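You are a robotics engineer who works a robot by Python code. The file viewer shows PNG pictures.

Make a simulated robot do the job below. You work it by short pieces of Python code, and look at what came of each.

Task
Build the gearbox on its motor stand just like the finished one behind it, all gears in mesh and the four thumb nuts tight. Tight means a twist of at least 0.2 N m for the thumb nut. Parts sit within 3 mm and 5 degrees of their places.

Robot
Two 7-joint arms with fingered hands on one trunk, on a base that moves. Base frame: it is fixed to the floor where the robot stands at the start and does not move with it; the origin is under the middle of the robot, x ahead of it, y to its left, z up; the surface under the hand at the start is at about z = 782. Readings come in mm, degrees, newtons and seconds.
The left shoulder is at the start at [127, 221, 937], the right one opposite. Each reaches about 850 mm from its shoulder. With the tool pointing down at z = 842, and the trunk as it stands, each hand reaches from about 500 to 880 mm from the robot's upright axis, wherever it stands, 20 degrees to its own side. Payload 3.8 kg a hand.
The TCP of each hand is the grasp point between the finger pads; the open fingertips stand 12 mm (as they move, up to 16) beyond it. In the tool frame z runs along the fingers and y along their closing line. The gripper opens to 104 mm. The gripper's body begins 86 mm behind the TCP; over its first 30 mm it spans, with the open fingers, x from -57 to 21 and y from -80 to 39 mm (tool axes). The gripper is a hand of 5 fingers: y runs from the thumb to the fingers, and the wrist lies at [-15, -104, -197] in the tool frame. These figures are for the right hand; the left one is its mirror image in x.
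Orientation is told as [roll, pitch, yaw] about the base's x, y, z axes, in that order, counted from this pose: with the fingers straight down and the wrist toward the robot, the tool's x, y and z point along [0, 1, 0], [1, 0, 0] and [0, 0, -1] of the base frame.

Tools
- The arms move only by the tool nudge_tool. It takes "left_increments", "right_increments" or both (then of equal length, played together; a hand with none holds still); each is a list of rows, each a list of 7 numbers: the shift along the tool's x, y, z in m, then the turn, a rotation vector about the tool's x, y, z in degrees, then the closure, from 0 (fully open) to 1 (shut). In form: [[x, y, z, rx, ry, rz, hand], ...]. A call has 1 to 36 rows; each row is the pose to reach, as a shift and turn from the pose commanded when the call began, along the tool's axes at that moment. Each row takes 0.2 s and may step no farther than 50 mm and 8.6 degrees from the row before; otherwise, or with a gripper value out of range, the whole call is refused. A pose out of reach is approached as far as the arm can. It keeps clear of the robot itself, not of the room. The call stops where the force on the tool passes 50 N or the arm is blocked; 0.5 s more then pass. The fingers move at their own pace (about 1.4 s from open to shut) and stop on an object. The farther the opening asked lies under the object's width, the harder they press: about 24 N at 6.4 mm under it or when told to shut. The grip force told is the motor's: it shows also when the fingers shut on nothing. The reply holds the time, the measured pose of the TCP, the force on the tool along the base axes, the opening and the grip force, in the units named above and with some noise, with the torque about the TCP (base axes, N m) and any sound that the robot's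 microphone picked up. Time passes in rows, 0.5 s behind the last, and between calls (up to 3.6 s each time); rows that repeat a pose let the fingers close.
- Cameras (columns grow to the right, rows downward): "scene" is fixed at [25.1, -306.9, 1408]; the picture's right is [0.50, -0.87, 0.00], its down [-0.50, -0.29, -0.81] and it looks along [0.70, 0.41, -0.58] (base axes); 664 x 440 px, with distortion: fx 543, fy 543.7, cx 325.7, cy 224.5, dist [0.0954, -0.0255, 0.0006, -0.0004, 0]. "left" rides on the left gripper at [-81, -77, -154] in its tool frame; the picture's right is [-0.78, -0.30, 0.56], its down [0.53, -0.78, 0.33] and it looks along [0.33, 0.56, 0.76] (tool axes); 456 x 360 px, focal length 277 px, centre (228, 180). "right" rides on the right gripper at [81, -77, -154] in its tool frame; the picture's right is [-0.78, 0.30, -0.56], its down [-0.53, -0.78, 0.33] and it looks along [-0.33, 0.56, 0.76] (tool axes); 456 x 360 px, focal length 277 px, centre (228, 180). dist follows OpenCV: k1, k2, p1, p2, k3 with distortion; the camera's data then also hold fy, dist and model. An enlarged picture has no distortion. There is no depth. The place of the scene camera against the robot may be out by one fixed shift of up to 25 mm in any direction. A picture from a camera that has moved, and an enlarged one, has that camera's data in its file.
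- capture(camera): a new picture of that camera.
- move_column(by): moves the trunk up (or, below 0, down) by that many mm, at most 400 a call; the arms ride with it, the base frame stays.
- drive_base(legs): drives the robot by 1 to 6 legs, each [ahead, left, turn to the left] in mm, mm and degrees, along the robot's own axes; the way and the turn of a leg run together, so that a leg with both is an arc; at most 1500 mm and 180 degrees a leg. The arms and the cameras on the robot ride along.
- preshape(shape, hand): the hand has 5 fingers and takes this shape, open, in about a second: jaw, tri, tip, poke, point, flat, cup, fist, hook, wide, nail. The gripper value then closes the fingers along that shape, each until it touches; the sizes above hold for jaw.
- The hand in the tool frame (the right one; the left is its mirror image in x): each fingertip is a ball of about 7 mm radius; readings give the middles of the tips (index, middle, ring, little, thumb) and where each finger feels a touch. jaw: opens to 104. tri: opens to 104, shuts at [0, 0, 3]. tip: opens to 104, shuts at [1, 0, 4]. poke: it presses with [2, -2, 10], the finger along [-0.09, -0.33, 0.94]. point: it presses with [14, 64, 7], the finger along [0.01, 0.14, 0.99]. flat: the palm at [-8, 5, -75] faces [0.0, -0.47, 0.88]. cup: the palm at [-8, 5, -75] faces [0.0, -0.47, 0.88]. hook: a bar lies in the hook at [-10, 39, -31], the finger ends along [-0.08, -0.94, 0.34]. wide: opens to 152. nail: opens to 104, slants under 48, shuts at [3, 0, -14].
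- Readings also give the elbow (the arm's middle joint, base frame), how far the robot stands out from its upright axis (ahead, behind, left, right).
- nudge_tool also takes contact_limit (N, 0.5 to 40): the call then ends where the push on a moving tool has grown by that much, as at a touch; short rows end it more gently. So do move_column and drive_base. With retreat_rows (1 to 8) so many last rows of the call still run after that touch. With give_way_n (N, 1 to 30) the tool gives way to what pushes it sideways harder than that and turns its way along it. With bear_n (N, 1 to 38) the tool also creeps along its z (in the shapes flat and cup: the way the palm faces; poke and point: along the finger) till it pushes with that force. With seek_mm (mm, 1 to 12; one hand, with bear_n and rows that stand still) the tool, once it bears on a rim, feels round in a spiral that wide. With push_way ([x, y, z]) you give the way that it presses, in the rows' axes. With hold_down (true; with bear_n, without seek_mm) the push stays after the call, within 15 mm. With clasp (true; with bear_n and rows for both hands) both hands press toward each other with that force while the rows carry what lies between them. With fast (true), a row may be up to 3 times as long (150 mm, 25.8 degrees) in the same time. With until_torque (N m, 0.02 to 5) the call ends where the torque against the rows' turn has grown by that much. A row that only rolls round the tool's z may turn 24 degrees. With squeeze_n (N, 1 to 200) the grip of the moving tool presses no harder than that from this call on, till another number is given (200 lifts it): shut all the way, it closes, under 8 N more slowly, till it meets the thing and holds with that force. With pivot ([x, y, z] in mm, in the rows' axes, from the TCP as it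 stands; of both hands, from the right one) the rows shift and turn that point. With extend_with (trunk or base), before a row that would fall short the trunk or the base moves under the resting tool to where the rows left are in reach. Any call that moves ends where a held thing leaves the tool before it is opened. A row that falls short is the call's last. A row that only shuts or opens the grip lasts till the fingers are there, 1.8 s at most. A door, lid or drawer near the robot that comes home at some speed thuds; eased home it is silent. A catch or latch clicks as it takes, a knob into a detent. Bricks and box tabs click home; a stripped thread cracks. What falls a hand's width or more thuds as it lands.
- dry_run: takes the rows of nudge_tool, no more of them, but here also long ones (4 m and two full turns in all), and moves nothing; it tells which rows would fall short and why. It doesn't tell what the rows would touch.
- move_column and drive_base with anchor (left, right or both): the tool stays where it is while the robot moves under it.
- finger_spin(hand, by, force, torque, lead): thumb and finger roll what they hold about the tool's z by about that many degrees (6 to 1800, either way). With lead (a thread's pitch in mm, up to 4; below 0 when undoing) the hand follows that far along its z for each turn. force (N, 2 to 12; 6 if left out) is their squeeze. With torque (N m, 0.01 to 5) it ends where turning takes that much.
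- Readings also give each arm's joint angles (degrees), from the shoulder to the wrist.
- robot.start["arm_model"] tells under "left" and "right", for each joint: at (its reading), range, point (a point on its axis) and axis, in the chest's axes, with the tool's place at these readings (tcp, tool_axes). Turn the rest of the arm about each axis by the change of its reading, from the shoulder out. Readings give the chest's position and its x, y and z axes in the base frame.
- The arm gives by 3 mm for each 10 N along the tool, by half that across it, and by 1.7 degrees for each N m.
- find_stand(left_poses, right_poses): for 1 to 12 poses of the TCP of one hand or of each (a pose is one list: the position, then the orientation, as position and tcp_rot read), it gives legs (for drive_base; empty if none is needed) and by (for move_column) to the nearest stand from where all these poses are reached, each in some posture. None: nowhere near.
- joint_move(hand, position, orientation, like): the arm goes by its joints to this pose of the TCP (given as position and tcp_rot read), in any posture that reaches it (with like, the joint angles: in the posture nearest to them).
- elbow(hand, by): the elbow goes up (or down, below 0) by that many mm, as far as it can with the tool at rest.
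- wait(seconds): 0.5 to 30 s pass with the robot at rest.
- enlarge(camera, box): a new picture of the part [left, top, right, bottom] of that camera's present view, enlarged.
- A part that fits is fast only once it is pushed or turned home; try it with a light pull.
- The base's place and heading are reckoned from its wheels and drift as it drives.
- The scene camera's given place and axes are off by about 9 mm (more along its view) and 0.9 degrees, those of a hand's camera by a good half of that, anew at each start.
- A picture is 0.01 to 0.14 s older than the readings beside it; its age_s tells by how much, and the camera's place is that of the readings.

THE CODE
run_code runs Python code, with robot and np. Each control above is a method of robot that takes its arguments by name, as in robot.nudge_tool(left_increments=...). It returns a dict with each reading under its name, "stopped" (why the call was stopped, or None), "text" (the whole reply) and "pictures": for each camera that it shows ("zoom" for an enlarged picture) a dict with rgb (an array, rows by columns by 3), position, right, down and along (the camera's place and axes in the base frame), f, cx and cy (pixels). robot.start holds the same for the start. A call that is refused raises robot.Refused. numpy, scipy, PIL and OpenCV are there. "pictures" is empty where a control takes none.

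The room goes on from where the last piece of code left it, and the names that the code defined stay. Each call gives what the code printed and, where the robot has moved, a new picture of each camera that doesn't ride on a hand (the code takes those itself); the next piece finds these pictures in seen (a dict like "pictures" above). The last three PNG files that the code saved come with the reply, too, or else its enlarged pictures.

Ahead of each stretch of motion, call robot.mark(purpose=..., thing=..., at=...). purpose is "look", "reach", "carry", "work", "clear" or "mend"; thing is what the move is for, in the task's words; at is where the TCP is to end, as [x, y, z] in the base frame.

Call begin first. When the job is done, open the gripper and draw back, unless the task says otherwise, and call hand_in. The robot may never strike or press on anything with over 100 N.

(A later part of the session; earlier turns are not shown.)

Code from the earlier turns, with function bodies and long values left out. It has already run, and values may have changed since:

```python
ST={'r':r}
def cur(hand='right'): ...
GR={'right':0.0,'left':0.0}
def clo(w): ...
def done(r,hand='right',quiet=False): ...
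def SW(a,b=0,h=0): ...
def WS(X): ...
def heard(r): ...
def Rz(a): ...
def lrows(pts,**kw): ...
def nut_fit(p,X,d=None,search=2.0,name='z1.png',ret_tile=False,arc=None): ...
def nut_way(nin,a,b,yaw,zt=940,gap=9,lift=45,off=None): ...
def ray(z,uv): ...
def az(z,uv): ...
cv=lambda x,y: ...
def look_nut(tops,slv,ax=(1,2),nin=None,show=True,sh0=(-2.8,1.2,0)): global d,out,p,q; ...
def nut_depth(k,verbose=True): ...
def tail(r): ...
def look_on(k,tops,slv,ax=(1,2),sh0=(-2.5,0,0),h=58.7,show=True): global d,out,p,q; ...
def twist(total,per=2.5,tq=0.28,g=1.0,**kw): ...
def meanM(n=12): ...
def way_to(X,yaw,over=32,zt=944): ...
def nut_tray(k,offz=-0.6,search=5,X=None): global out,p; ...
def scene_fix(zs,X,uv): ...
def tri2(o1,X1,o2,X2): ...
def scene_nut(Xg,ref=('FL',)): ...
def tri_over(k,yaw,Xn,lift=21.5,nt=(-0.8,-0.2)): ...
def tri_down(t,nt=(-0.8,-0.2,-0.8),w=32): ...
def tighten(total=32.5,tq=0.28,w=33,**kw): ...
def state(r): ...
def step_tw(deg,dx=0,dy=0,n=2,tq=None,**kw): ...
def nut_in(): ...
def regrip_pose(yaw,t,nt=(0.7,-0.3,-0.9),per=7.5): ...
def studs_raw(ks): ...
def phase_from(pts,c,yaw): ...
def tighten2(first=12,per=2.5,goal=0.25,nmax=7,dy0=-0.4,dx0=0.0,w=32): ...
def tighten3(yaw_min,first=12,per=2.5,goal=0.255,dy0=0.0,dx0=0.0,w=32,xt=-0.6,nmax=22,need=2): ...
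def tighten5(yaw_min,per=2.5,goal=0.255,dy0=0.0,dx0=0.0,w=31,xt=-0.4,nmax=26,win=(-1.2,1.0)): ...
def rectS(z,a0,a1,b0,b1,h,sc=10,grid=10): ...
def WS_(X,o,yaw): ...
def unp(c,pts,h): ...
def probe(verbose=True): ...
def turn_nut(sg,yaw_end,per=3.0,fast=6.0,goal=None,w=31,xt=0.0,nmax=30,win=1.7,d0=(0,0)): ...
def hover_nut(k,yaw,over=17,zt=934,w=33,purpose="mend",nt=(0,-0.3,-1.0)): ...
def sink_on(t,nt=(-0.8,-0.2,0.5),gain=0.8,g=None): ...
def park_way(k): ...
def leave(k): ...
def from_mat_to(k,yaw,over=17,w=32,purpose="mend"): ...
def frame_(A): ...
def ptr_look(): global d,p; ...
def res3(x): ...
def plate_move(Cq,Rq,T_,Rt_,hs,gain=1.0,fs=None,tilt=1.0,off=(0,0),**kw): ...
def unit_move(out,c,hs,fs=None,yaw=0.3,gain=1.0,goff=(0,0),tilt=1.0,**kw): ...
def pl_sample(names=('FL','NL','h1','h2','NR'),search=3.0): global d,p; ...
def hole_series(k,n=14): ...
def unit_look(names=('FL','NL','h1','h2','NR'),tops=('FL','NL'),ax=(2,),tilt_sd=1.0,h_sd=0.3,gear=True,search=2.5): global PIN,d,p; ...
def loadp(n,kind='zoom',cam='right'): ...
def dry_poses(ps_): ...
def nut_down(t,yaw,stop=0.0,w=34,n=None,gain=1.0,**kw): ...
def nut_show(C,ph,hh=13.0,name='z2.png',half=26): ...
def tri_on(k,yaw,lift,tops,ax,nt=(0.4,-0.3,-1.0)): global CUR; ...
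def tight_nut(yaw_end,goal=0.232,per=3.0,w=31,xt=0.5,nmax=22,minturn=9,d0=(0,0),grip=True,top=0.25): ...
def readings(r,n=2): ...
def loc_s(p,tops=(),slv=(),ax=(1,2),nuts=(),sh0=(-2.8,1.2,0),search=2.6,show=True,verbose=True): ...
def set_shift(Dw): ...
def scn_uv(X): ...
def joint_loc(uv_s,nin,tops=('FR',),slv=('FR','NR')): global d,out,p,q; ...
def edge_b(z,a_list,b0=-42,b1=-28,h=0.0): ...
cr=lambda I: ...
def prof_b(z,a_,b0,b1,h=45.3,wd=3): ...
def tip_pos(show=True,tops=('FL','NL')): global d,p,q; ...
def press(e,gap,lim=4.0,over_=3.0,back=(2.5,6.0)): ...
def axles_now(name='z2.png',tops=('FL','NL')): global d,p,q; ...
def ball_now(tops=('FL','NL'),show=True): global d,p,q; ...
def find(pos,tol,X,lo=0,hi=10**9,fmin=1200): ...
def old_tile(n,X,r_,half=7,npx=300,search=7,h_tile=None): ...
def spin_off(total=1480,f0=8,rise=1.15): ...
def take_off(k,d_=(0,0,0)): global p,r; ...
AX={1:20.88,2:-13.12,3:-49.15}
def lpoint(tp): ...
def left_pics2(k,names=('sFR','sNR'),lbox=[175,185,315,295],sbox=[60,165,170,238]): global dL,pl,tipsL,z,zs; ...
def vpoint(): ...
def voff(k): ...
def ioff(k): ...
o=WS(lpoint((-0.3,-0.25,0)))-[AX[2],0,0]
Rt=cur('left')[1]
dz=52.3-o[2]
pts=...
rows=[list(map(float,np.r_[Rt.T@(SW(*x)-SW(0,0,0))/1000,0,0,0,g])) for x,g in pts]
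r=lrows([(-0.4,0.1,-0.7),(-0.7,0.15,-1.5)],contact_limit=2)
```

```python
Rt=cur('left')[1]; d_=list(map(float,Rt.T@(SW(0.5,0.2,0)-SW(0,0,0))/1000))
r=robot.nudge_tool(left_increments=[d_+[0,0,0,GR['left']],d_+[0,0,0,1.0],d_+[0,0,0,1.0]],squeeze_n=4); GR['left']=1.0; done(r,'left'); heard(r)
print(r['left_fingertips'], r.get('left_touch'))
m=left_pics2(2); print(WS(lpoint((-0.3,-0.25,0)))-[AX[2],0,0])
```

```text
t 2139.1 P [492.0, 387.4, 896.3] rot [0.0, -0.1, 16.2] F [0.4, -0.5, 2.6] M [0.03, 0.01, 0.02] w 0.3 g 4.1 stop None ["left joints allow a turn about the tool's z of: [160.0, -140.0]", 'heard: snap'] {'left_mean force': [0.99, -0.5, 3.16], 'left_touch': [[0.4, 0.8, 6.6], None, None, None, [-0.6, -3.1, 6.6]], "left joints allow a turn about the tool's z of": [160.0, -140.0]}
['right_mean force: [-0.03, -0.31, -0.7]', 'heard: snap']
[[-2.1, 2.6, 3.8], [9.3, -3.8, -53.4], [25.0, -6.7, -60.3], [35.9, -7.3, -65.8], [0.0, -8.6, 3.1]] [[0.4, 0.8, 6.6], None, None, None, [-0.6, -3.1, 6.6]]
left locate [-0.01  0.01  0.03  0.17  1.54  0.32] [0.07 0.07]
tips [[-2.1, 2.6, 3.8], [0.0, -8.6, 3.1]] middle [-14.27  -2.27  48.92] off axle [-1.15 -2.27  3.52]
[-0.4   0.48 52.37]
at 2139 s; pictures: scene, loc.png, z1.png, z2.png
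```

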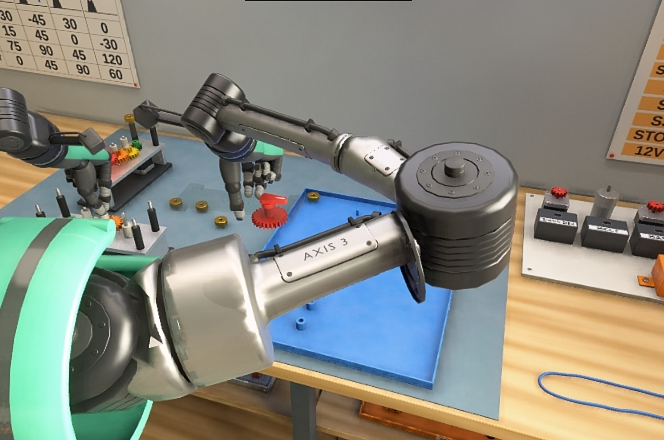

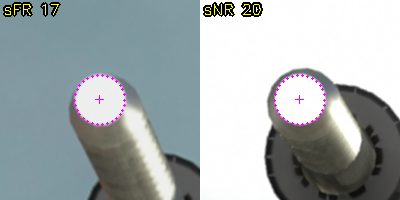

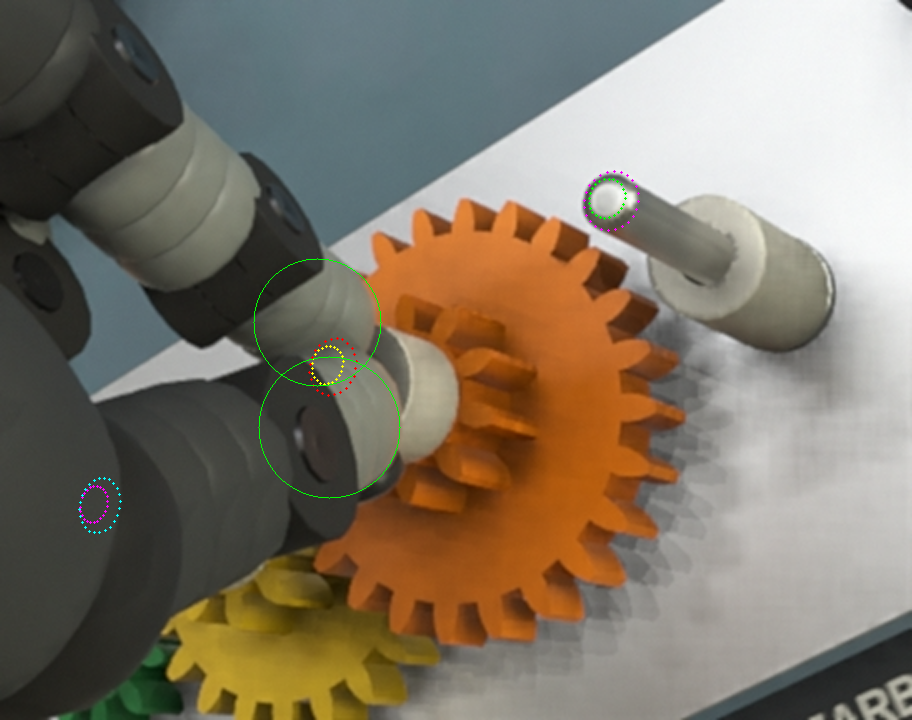

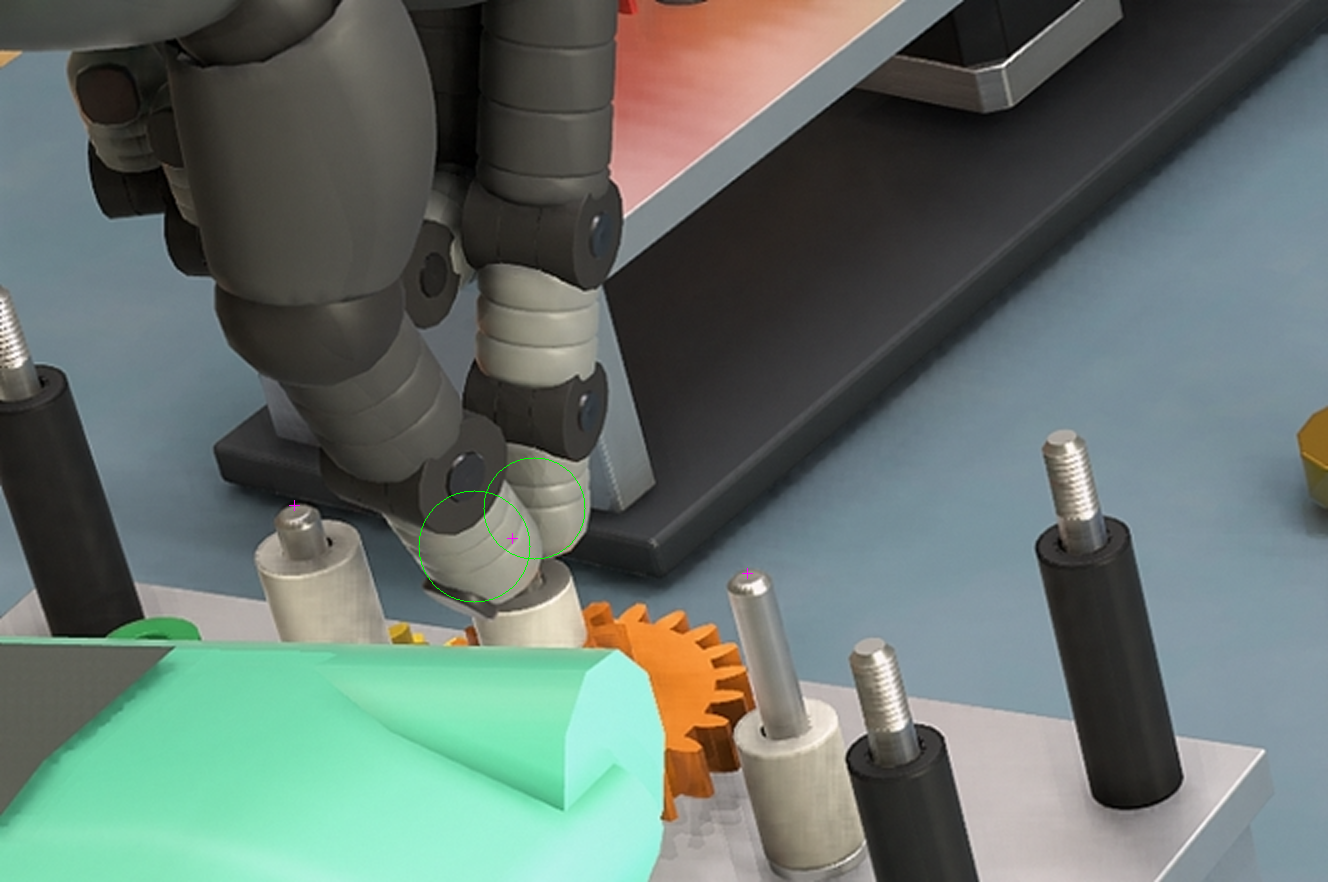

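```python
GR['left']=clo(20)
r=lrows([(0,0,1.0),(0,0,2.5),(0,0,5),(0,0,9)]); heard(r); print(r['left_fingertips'][0], r['left_fingertips'][4], r.get('left_touch'))
m=left_pics2(2); print(WS(lpoint((-0.3,-0.25,0)))-[AX[2],0,0])
```

```text
t 2141.4 P [491.0, 387.6, 902.4] rot [0.1, 0.0, 16.2] F [-0.7, -0.3, -0.4] M [-0.03, 0.03, 0.0] w 21.3 g 0.1 stop None ["left joints allow a turn about the tool's z of: [160.0, -140.0]"] {"left joints allow a turn about the tool's z of": [160.0, -140.0]}
[]
[0.0, 16.9, 5.3] [0.5, -18.2, 3.3] None
left locate [ 0.03  0.01  0.03 -0.26 -0.53 -0.27] [0.09 0.08]
tips [[0.0, 16.9, 5.3], [0.5, -18.2, 3.3]] middle [-12.86   0.11  54.76] off axle [0.26 0.11 9.36]
[-0.3   0.51 59.06]
at 2141 s; pictures: scene, loc.png, z1.png, z2.png
```

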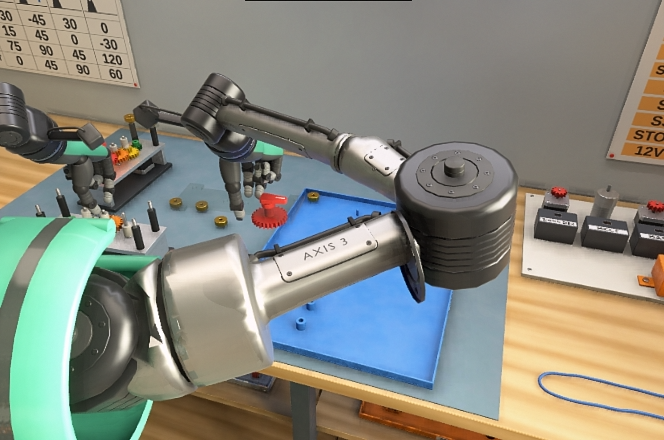

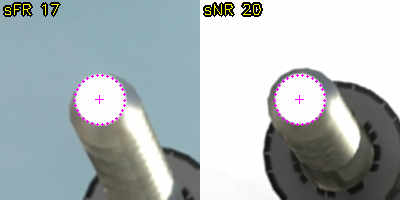

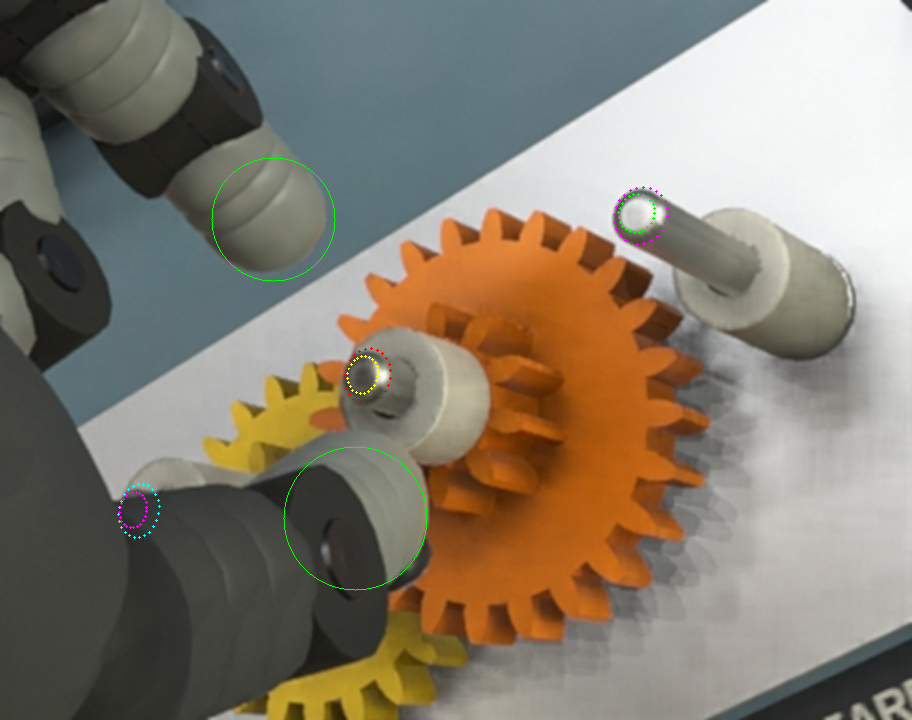

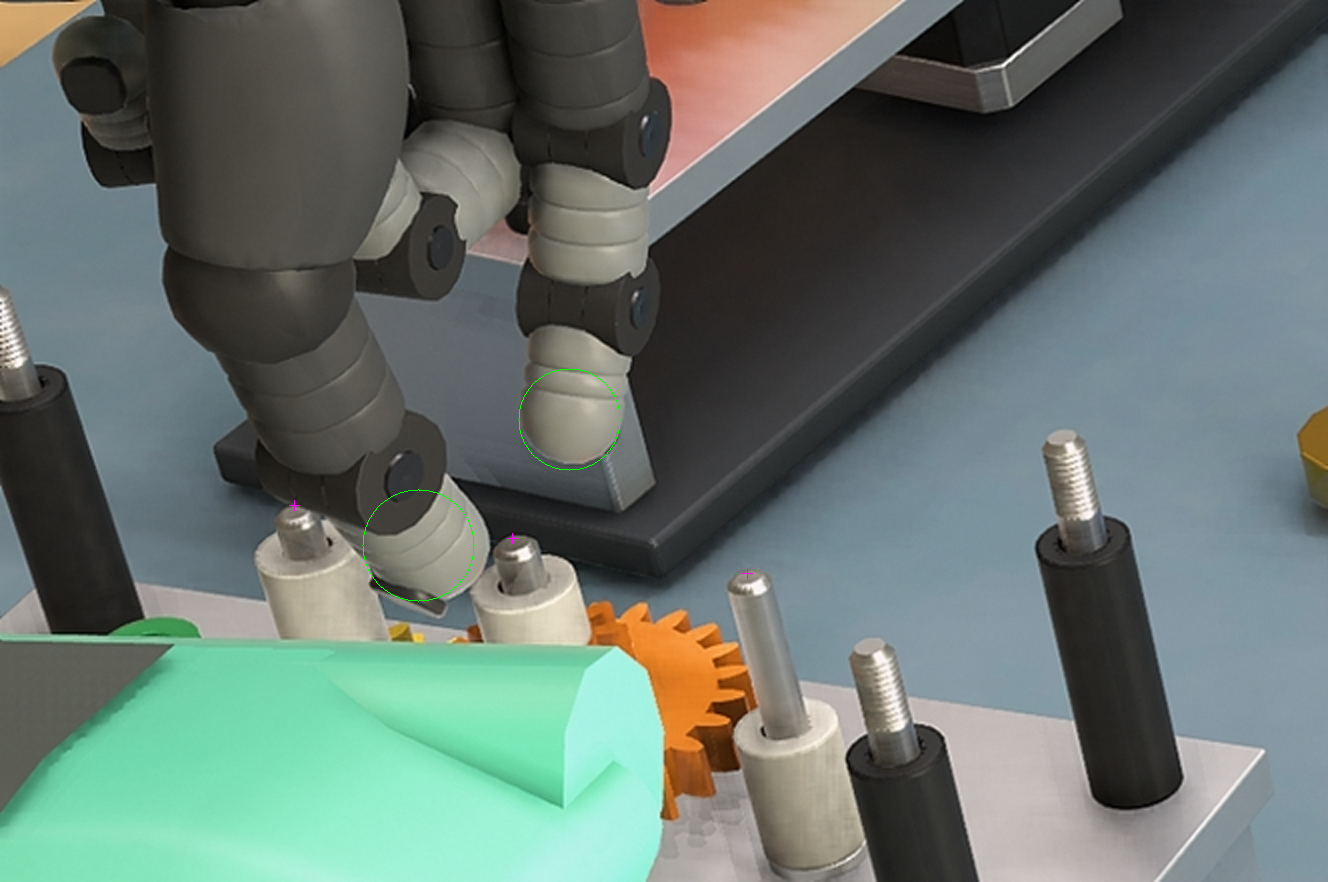

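```python
robot.mark(purpose='mend',thing='axle of the yellow gear',at=[float(v) for v in SW(20.88,0,51)])
o=WS(lpoint((-0.3,-0.25,0)))-[AX[1],0,0]; GR['left']=clo(17)
r=lrows([(-o[0]*0.2,-o[1]*0.2,0.5),(-o[0]*0.55,-o[1]*0.55,0.5),(-o[0]*0.85,-o[1]*0.85,-1.0),(-o[0],-o[1],-3.5),(-o[0],-o[1],-5.5),(-o[0],-o[1],-6.5)]); heard(r)
m=left_pics2(1,sbox=[40,160,150,233]); print(WS(lpoint((-0.3,-0.25,0)))-[AX[1],0,0])
```

```text
t 2143.1 P [481.3, 422.8, 895.9] rot [0.1, 0.0, 16.2] F [-0.8, -0.3, 0.2] M [-0.03, 0.03, 0.01] w 13.0 g 0.0 stop None ["left joints allow a turn about the tool's z of: [190.0, -140.0]"] {"left joints allow a turn about the tool's z of": [190.0, -140.0]}
[]
left locate [ 0.01  0.02  0.04  0.48  1.76 -0.8 ] [0.08 0.08]
tips [[-1.1, 15.7, 4.5], [0.0, -15.5, 2.9]] middle [21.66  0.46 48.65] off axle [0.78 0.46 3.25]
[ 1.03  0.11 52.35]
at 2143 s; pictures: scene, loc.png, z1.png, z2.png
```

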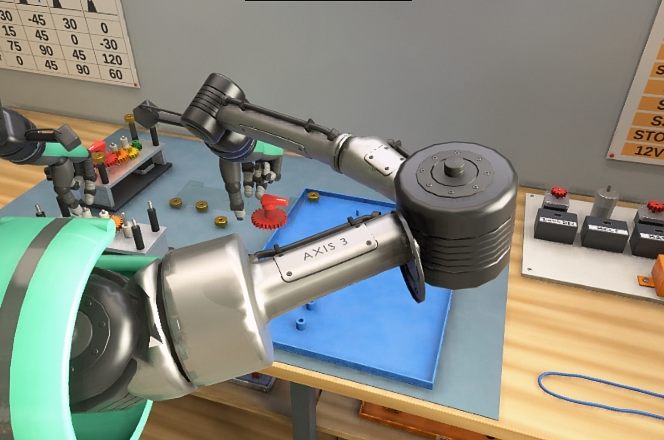

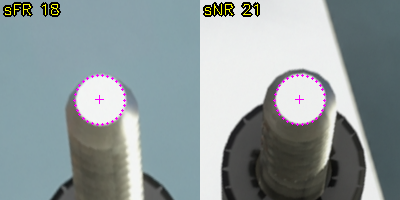

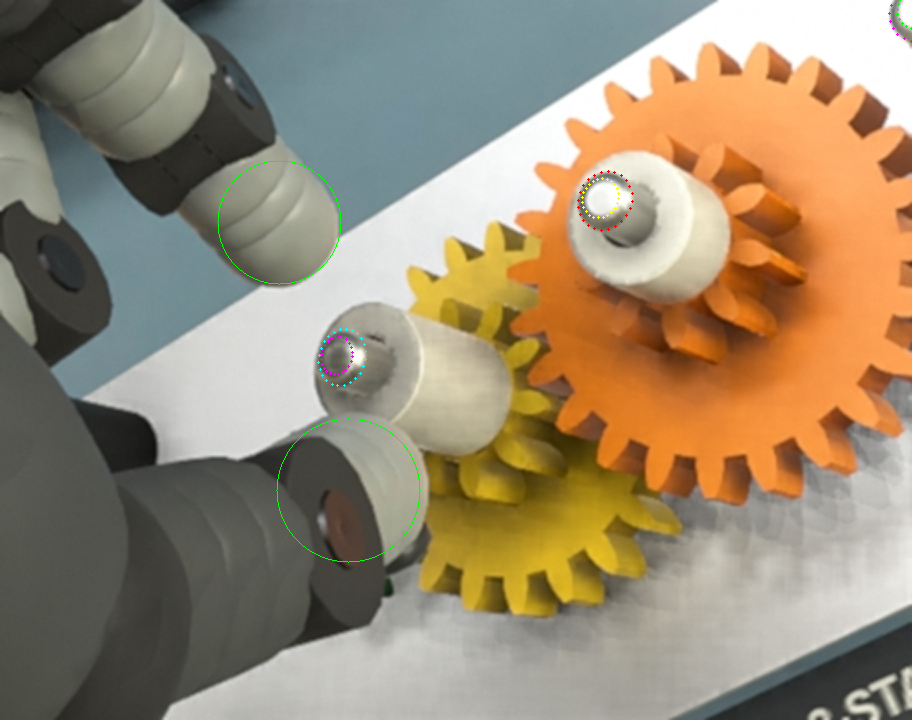

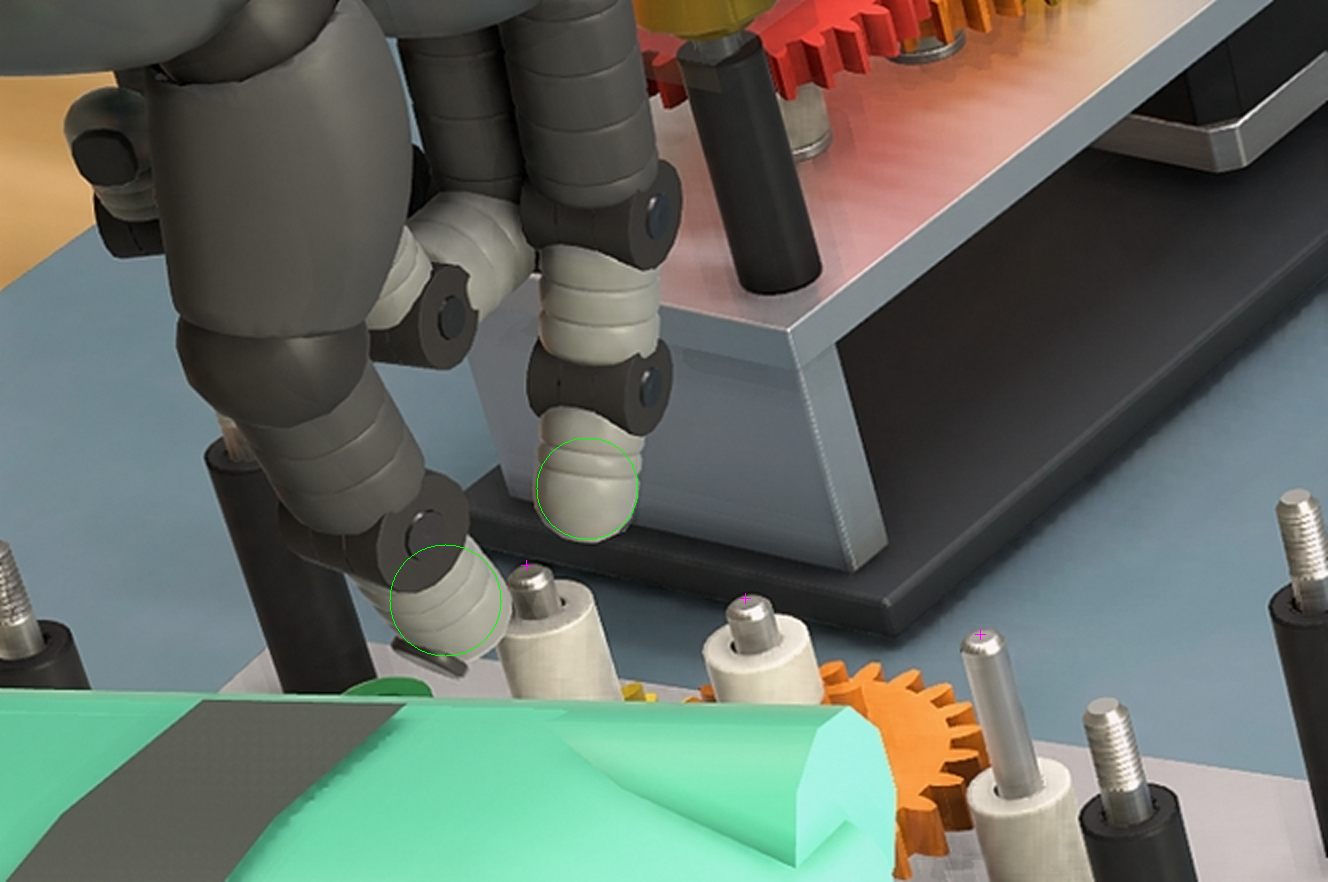

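```python
r=lrows([(-0.35,0.2,-0.7),(-0.6,0.35,-1.45)],contact_limit=2); heard(r)
m=left_pics2(1,sbox=[40,160,150,233]); print(WS(lpoint((-0.3,-0.25,0)))-[AX[1],0,0])
```

```text
t 2144.0 P [481.8, 420.0, 894.5] rot [0.1, 0.0, 16.2] F [0.1, 0.4, -0.2] M [0.02, -0.01, 0.04] w 13.0 g 0.0 stop None ["left joints allow a turn about the tool's z of: [190.0, -140.0]"] {"left joints allow a turn about the tool's z of": [190.0, -140.0]}
[]
left locate [ 0.02  0.01  0.03 -0.16  0.98 -0.53] [0.08 0.09]
tips [[-1.1, 15.7, 4.5], [0.0, -15.5, 2.9]] middle [21.37  0.05 47.23] off axle [0.49 0.05 1.83]
[ 0.73 -0.3  50.93]
at 2144 s; pictures: scene, loc.png, z1.png, z2.png
```

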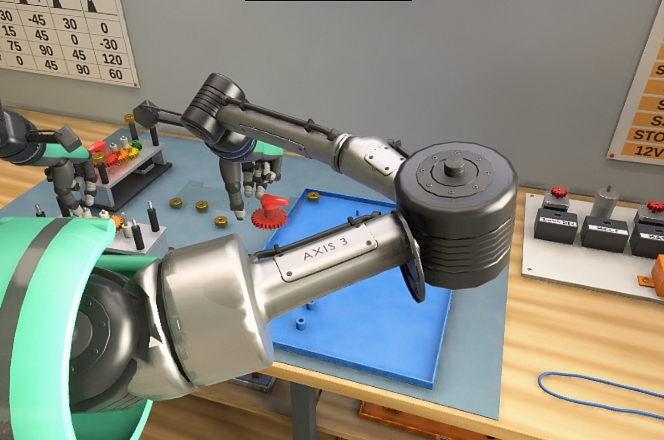

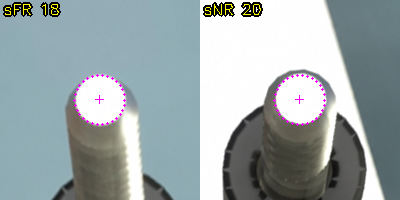

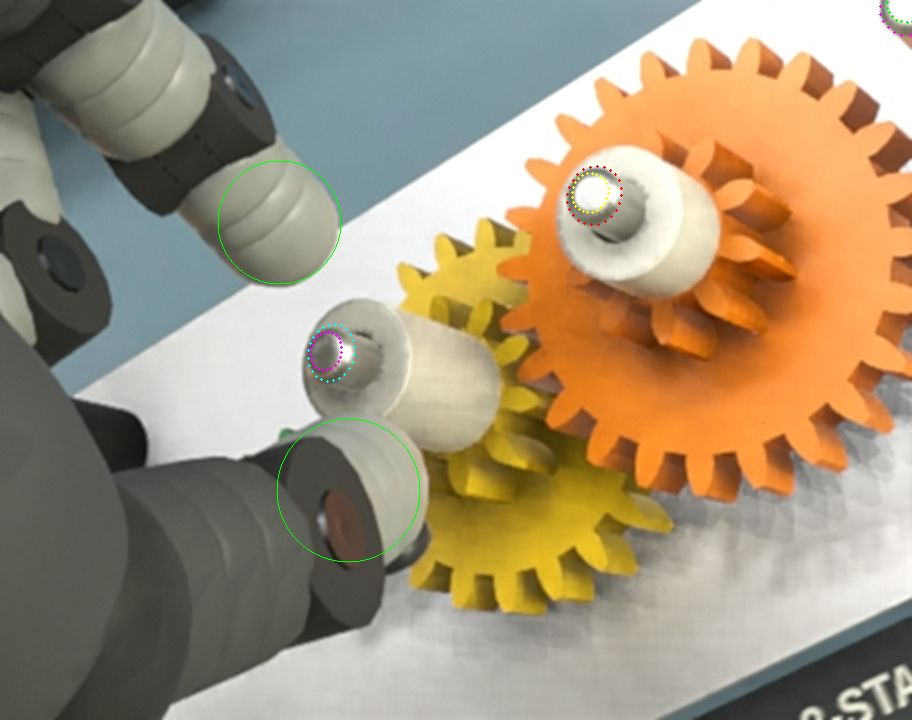

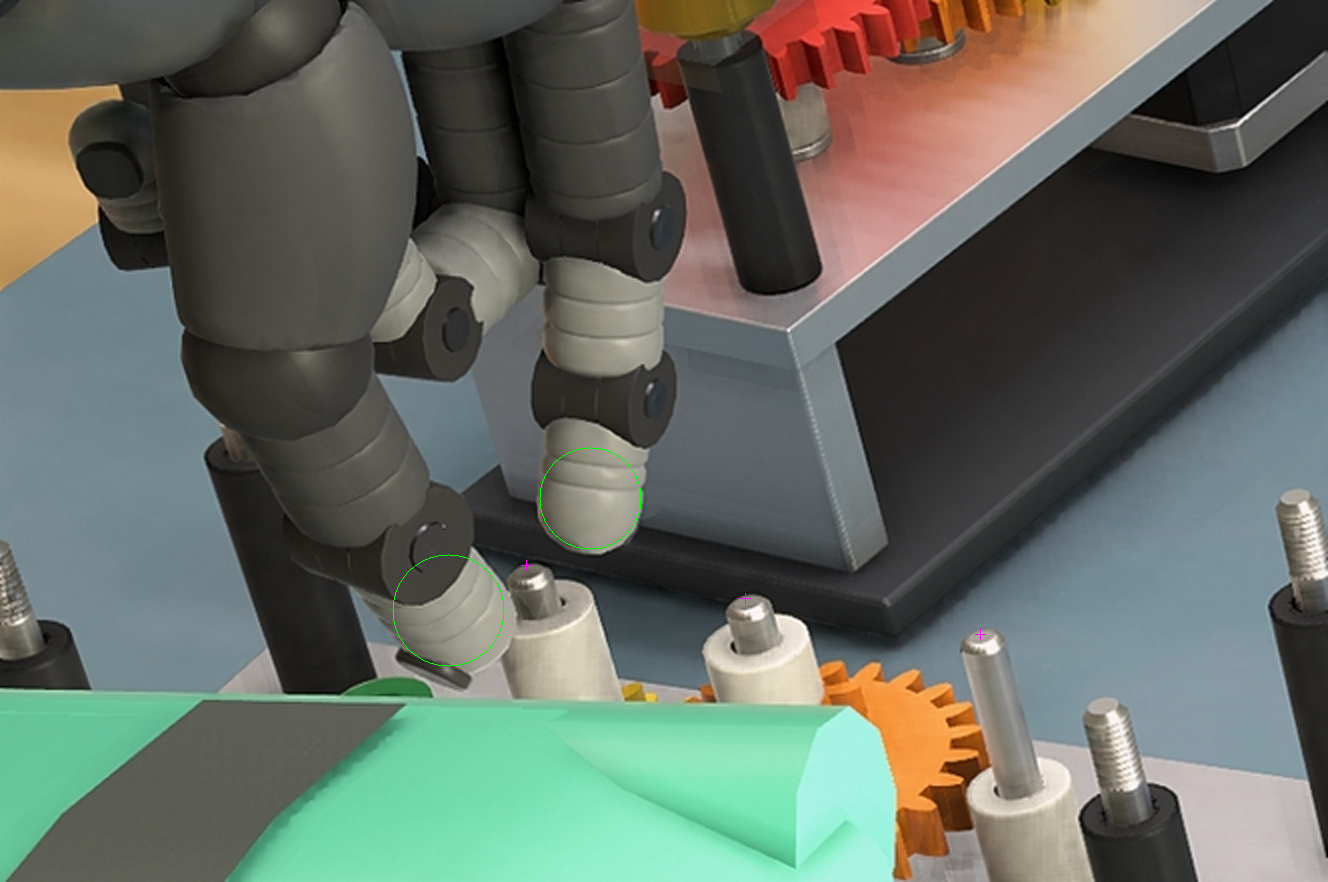

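```python
Rt=cur('left')[1]; d_=list(map(float,Rt.T@(SW(-0.55,0.45,-0.35)-SW(0,0,0))/1000))
r=robot.nudge_tool(left_increments=[d_+[0,0,0,GR['left']],d_+[0,0,0,1.0],d_+[0,0,0,1.0]],squeeze_n=4); GR['left']=1.0; done(r,'left'); heard(r)
print(r['left_fingertips'], r.get('left_touch'))
m=left_pics2(1,sbox=[40,160,150,233]); print(WS(lpoint((-0.3,-0.25,0)))-[AX[1],0,0])
```

```text
t 2145.3 P [482.8, 420.2, 895.8] rot [0.0, 0.0, 16.2] F [-0.4, -1.0, 1.5] M [0.01, 0.0, 0.0] w 0.0 g 3.9 stop None ["left joints allow a turn about the tool's z of: [170.0, -140.0]"] {'left_mean force': [0.02, 0.17, 0.8], 'left_touch': [[0.1, 2.1, 8.1], None, None, None, [0.6, -3.3, 6.9]], "left joints allow a turn about the tool's z of": [170.0, -140.0]}
['right_mean force: [0.21, -0.05, -0.61]']
[[-1.8, 4.2, 4.4], [7.7, -4.2, -50.2], [24.7, -5.9, -57.7], [37.3, -8.2, -65.4], [0.1, -7.4, 2.1]] [[0.1, 2.1, 8.1], None, None, None, [0.6, -3.3, 6.9]]
left locate [ 0.01  0.02  0.05  0.89  1.9  -0.05] [0.09 0.09]
tips [[-1.8, 4.2, 4.4], [0.1, -7.4, 2.1]] middle [19.95 -0.67 49.  ] off axle [-0.93 -0.67  3.6 ]
[-0.38  0.68 52.25]
at 2145 s; pictures: scene, loc.png, z1.png, z2.png
```

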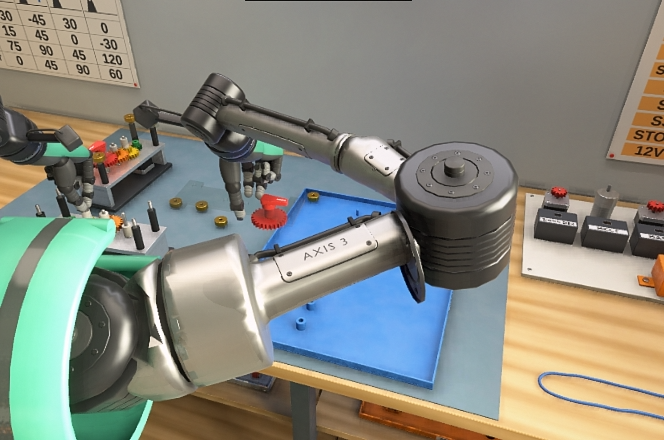

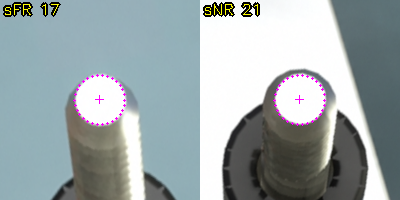

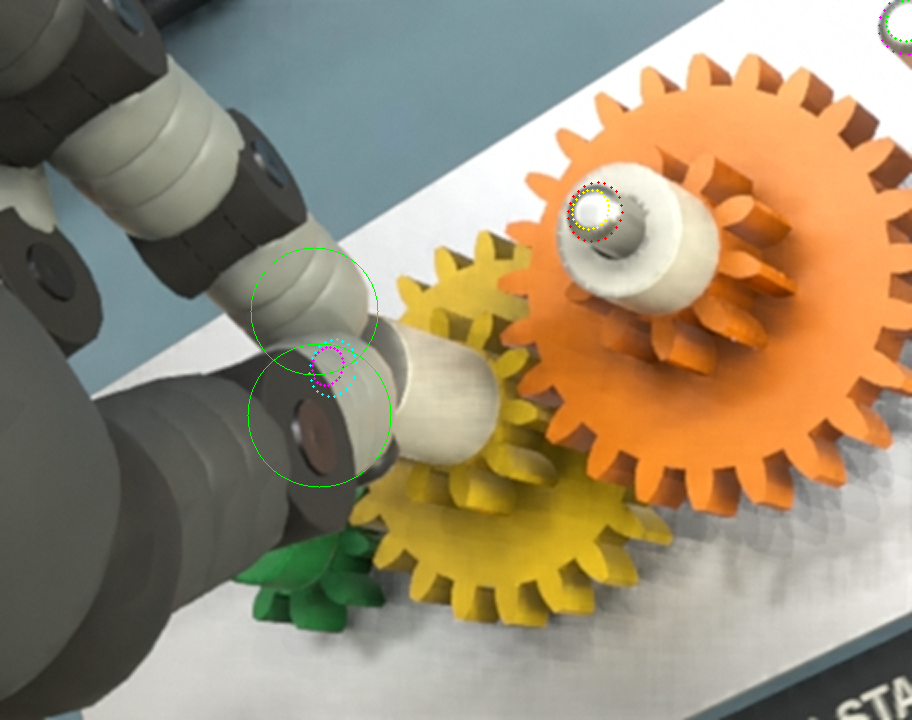

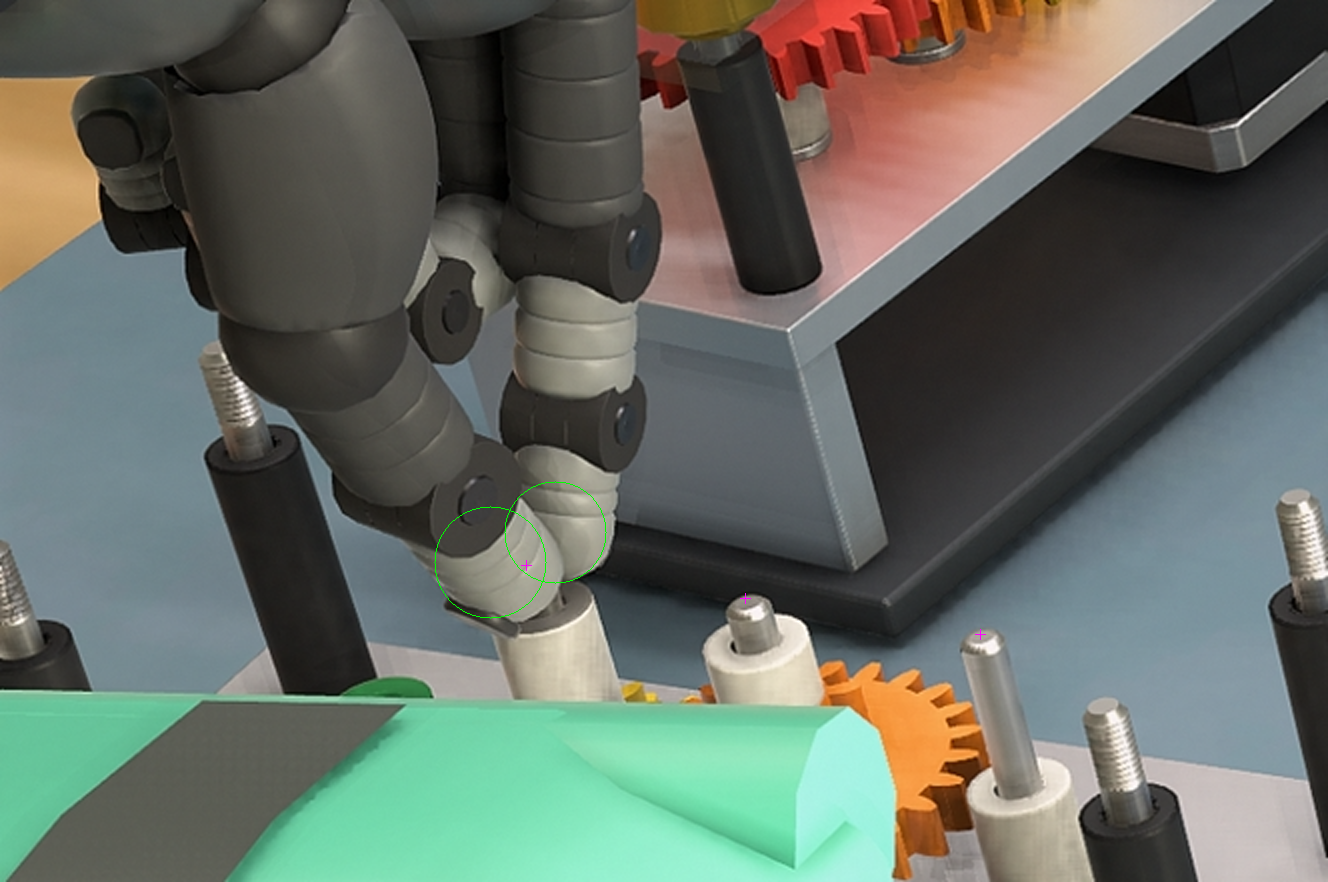

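```python
r=lrows([(0,0,-0.25*i) for i in range(1,7)]+[(0,0,-1.5)]*2,contact_limit=2.5); heard(r); print(r['left_fingertips'][0], r['left_fingertips'][4], r.get('left_touch'))
m=left_pics2(1,sbox=[40,160,150,233]); print(WS(lpoint((-0.3,-0.25,0)))-[AX[1],0,0])
```

```text
t 2146.9 P [482.0, 419.2, 897.1] rot [0.1, 0.0, 16.2] F [0.0, 0.2, 2.5] M [-0.01, 0.0, 0.01] w 0.0 g 3.8 stop stopped in row 6 (left hand): the force on the tool changed by as much as was asked; the commanded pose now lies on the row's line, as far along as the tool got ["left joints allow a turn about the tool's z of: [170.0, -140.0]", 'heard: snap', "stopped in row 6 (left hand): the force on the tool changed by as much as was asked; the commanded pose now lies on the row's line, as far along as the tool got"] {'left_touch': [[0.0, 0.7, 6.3], None, None, None, [0.2, -2.2, 6.7]], "left joints allow a turn about the tool's z of": [170.0, -140.0]}
['heard: snap', 'stopped in row 6 (left hand): the force on the tool changed by as much as was asked; the c']
[-2.1, 3.9, 2.7] [-1.1, -6.4, 3.3] [[0.0, 0.7, 6.3], None, None, None, [0.2, -2.2, 6.7]]
left locate [ 0.01 -0.    0.02 -0.7   0.43  0.21] [0.05 0.05]
tips [[-2.1, 3.9, 2.7], [-1.1, -6.4, 3.3]] middle [18.46 -1.03 49.86] off axle [-2.42 -1.03  4.46]
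[-1.12 -0.03 52.86]
at 2147 s; pictures: scene, loc.png, z1.png, z2.png
```

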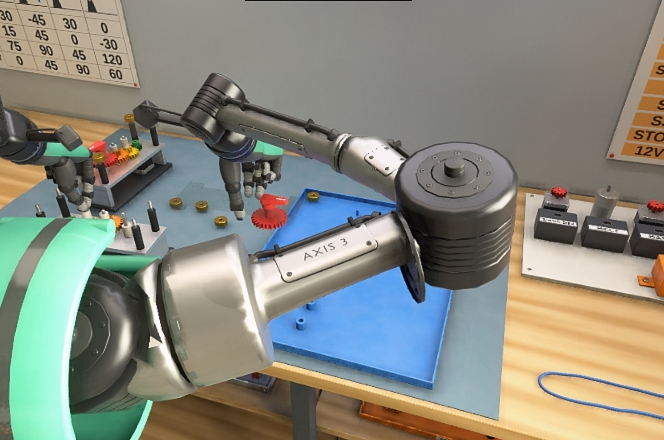

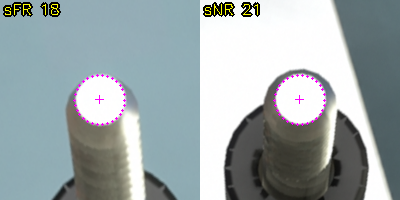

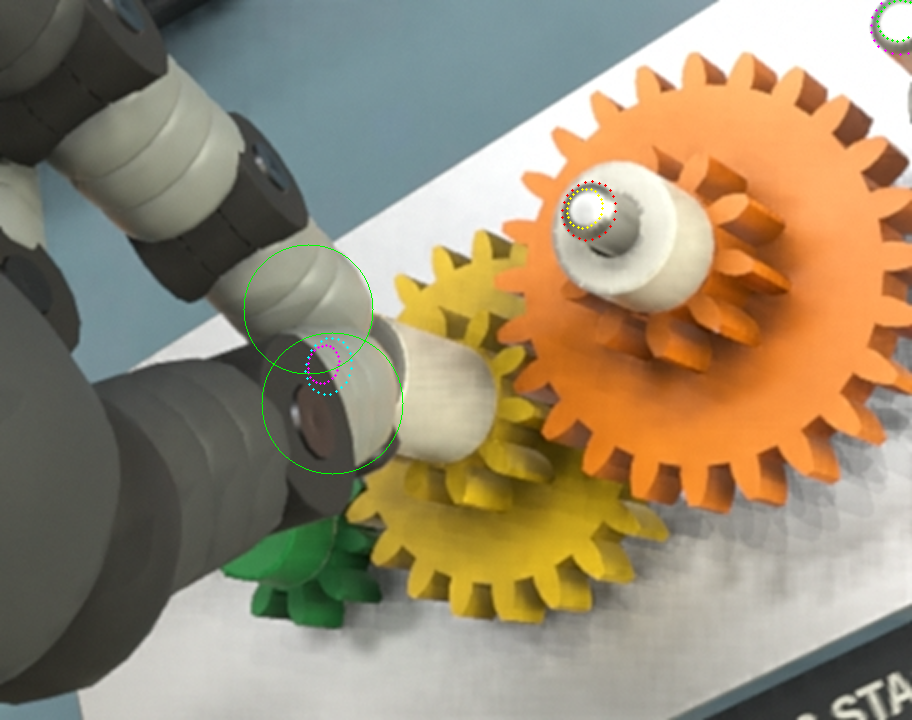

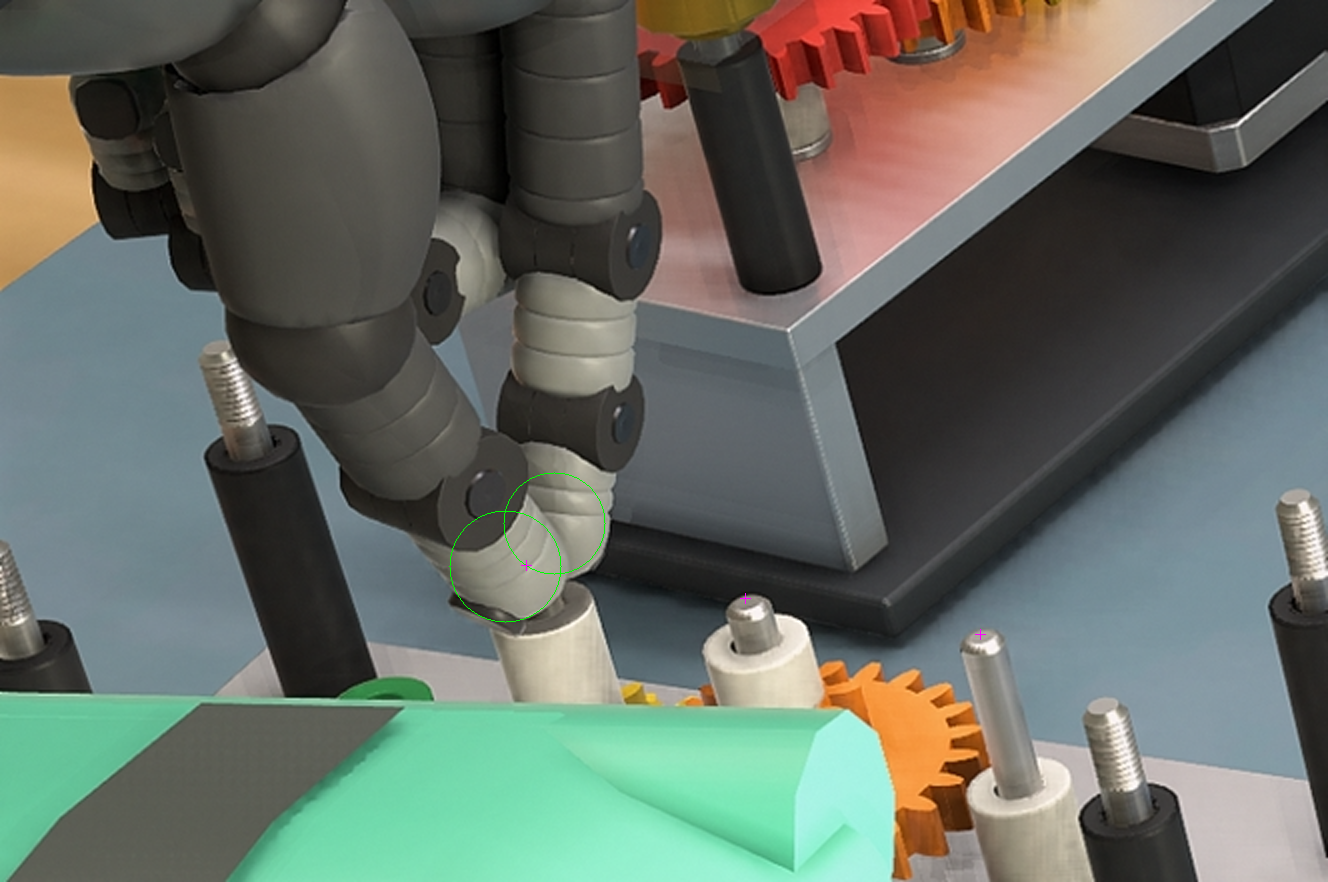

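```python
GR['left']=clo(24)
r=lrows([(0,0,1.5),(0,0,4),(0,0,8),(0,0,14),(0,0,20)]); heard(r); print(r['left_fingertips'][0], r['left_fingertips'][4], r.get('left_touch'))
m=left_pics2(1,sbox=[40,160,150,233],lbox=[175,170,360,330]); print(WS(lpoint((-0.3,-0.25,0)))-[AX[1],0,0])
```

```text
t 2148.2 P [481.5, 419.4, 917.1] rot [0.1, 0.0, 16.1] F [0.8, -0.3, -0.2] M [0.04, 0.02, 0.06] w 23.5 g 0.0 stop None ["left joints allow a turn about the tool's z of: [160.0, -150.0]"] {"left joints allow a turn about the tool's z of": [160.0, -150.0]}
[]
[0.5, 18.8, 4.2] [0.0, -19.9, 2.9] None
left locate [ 0.    0.01  0.03 -0.07  1.68 -0.1 ] [0.06 0.07]
tips [[0.5, 18.8, 4.2], [0.0, -19.9, 2.9]] middle [20.77  0.25 69.12] off axle [-0.11  0.25 23.72]
[-0.66  0.55 72.67]
at 2148 s; pictures: scene, loc.png, z1.png, z2.png
```

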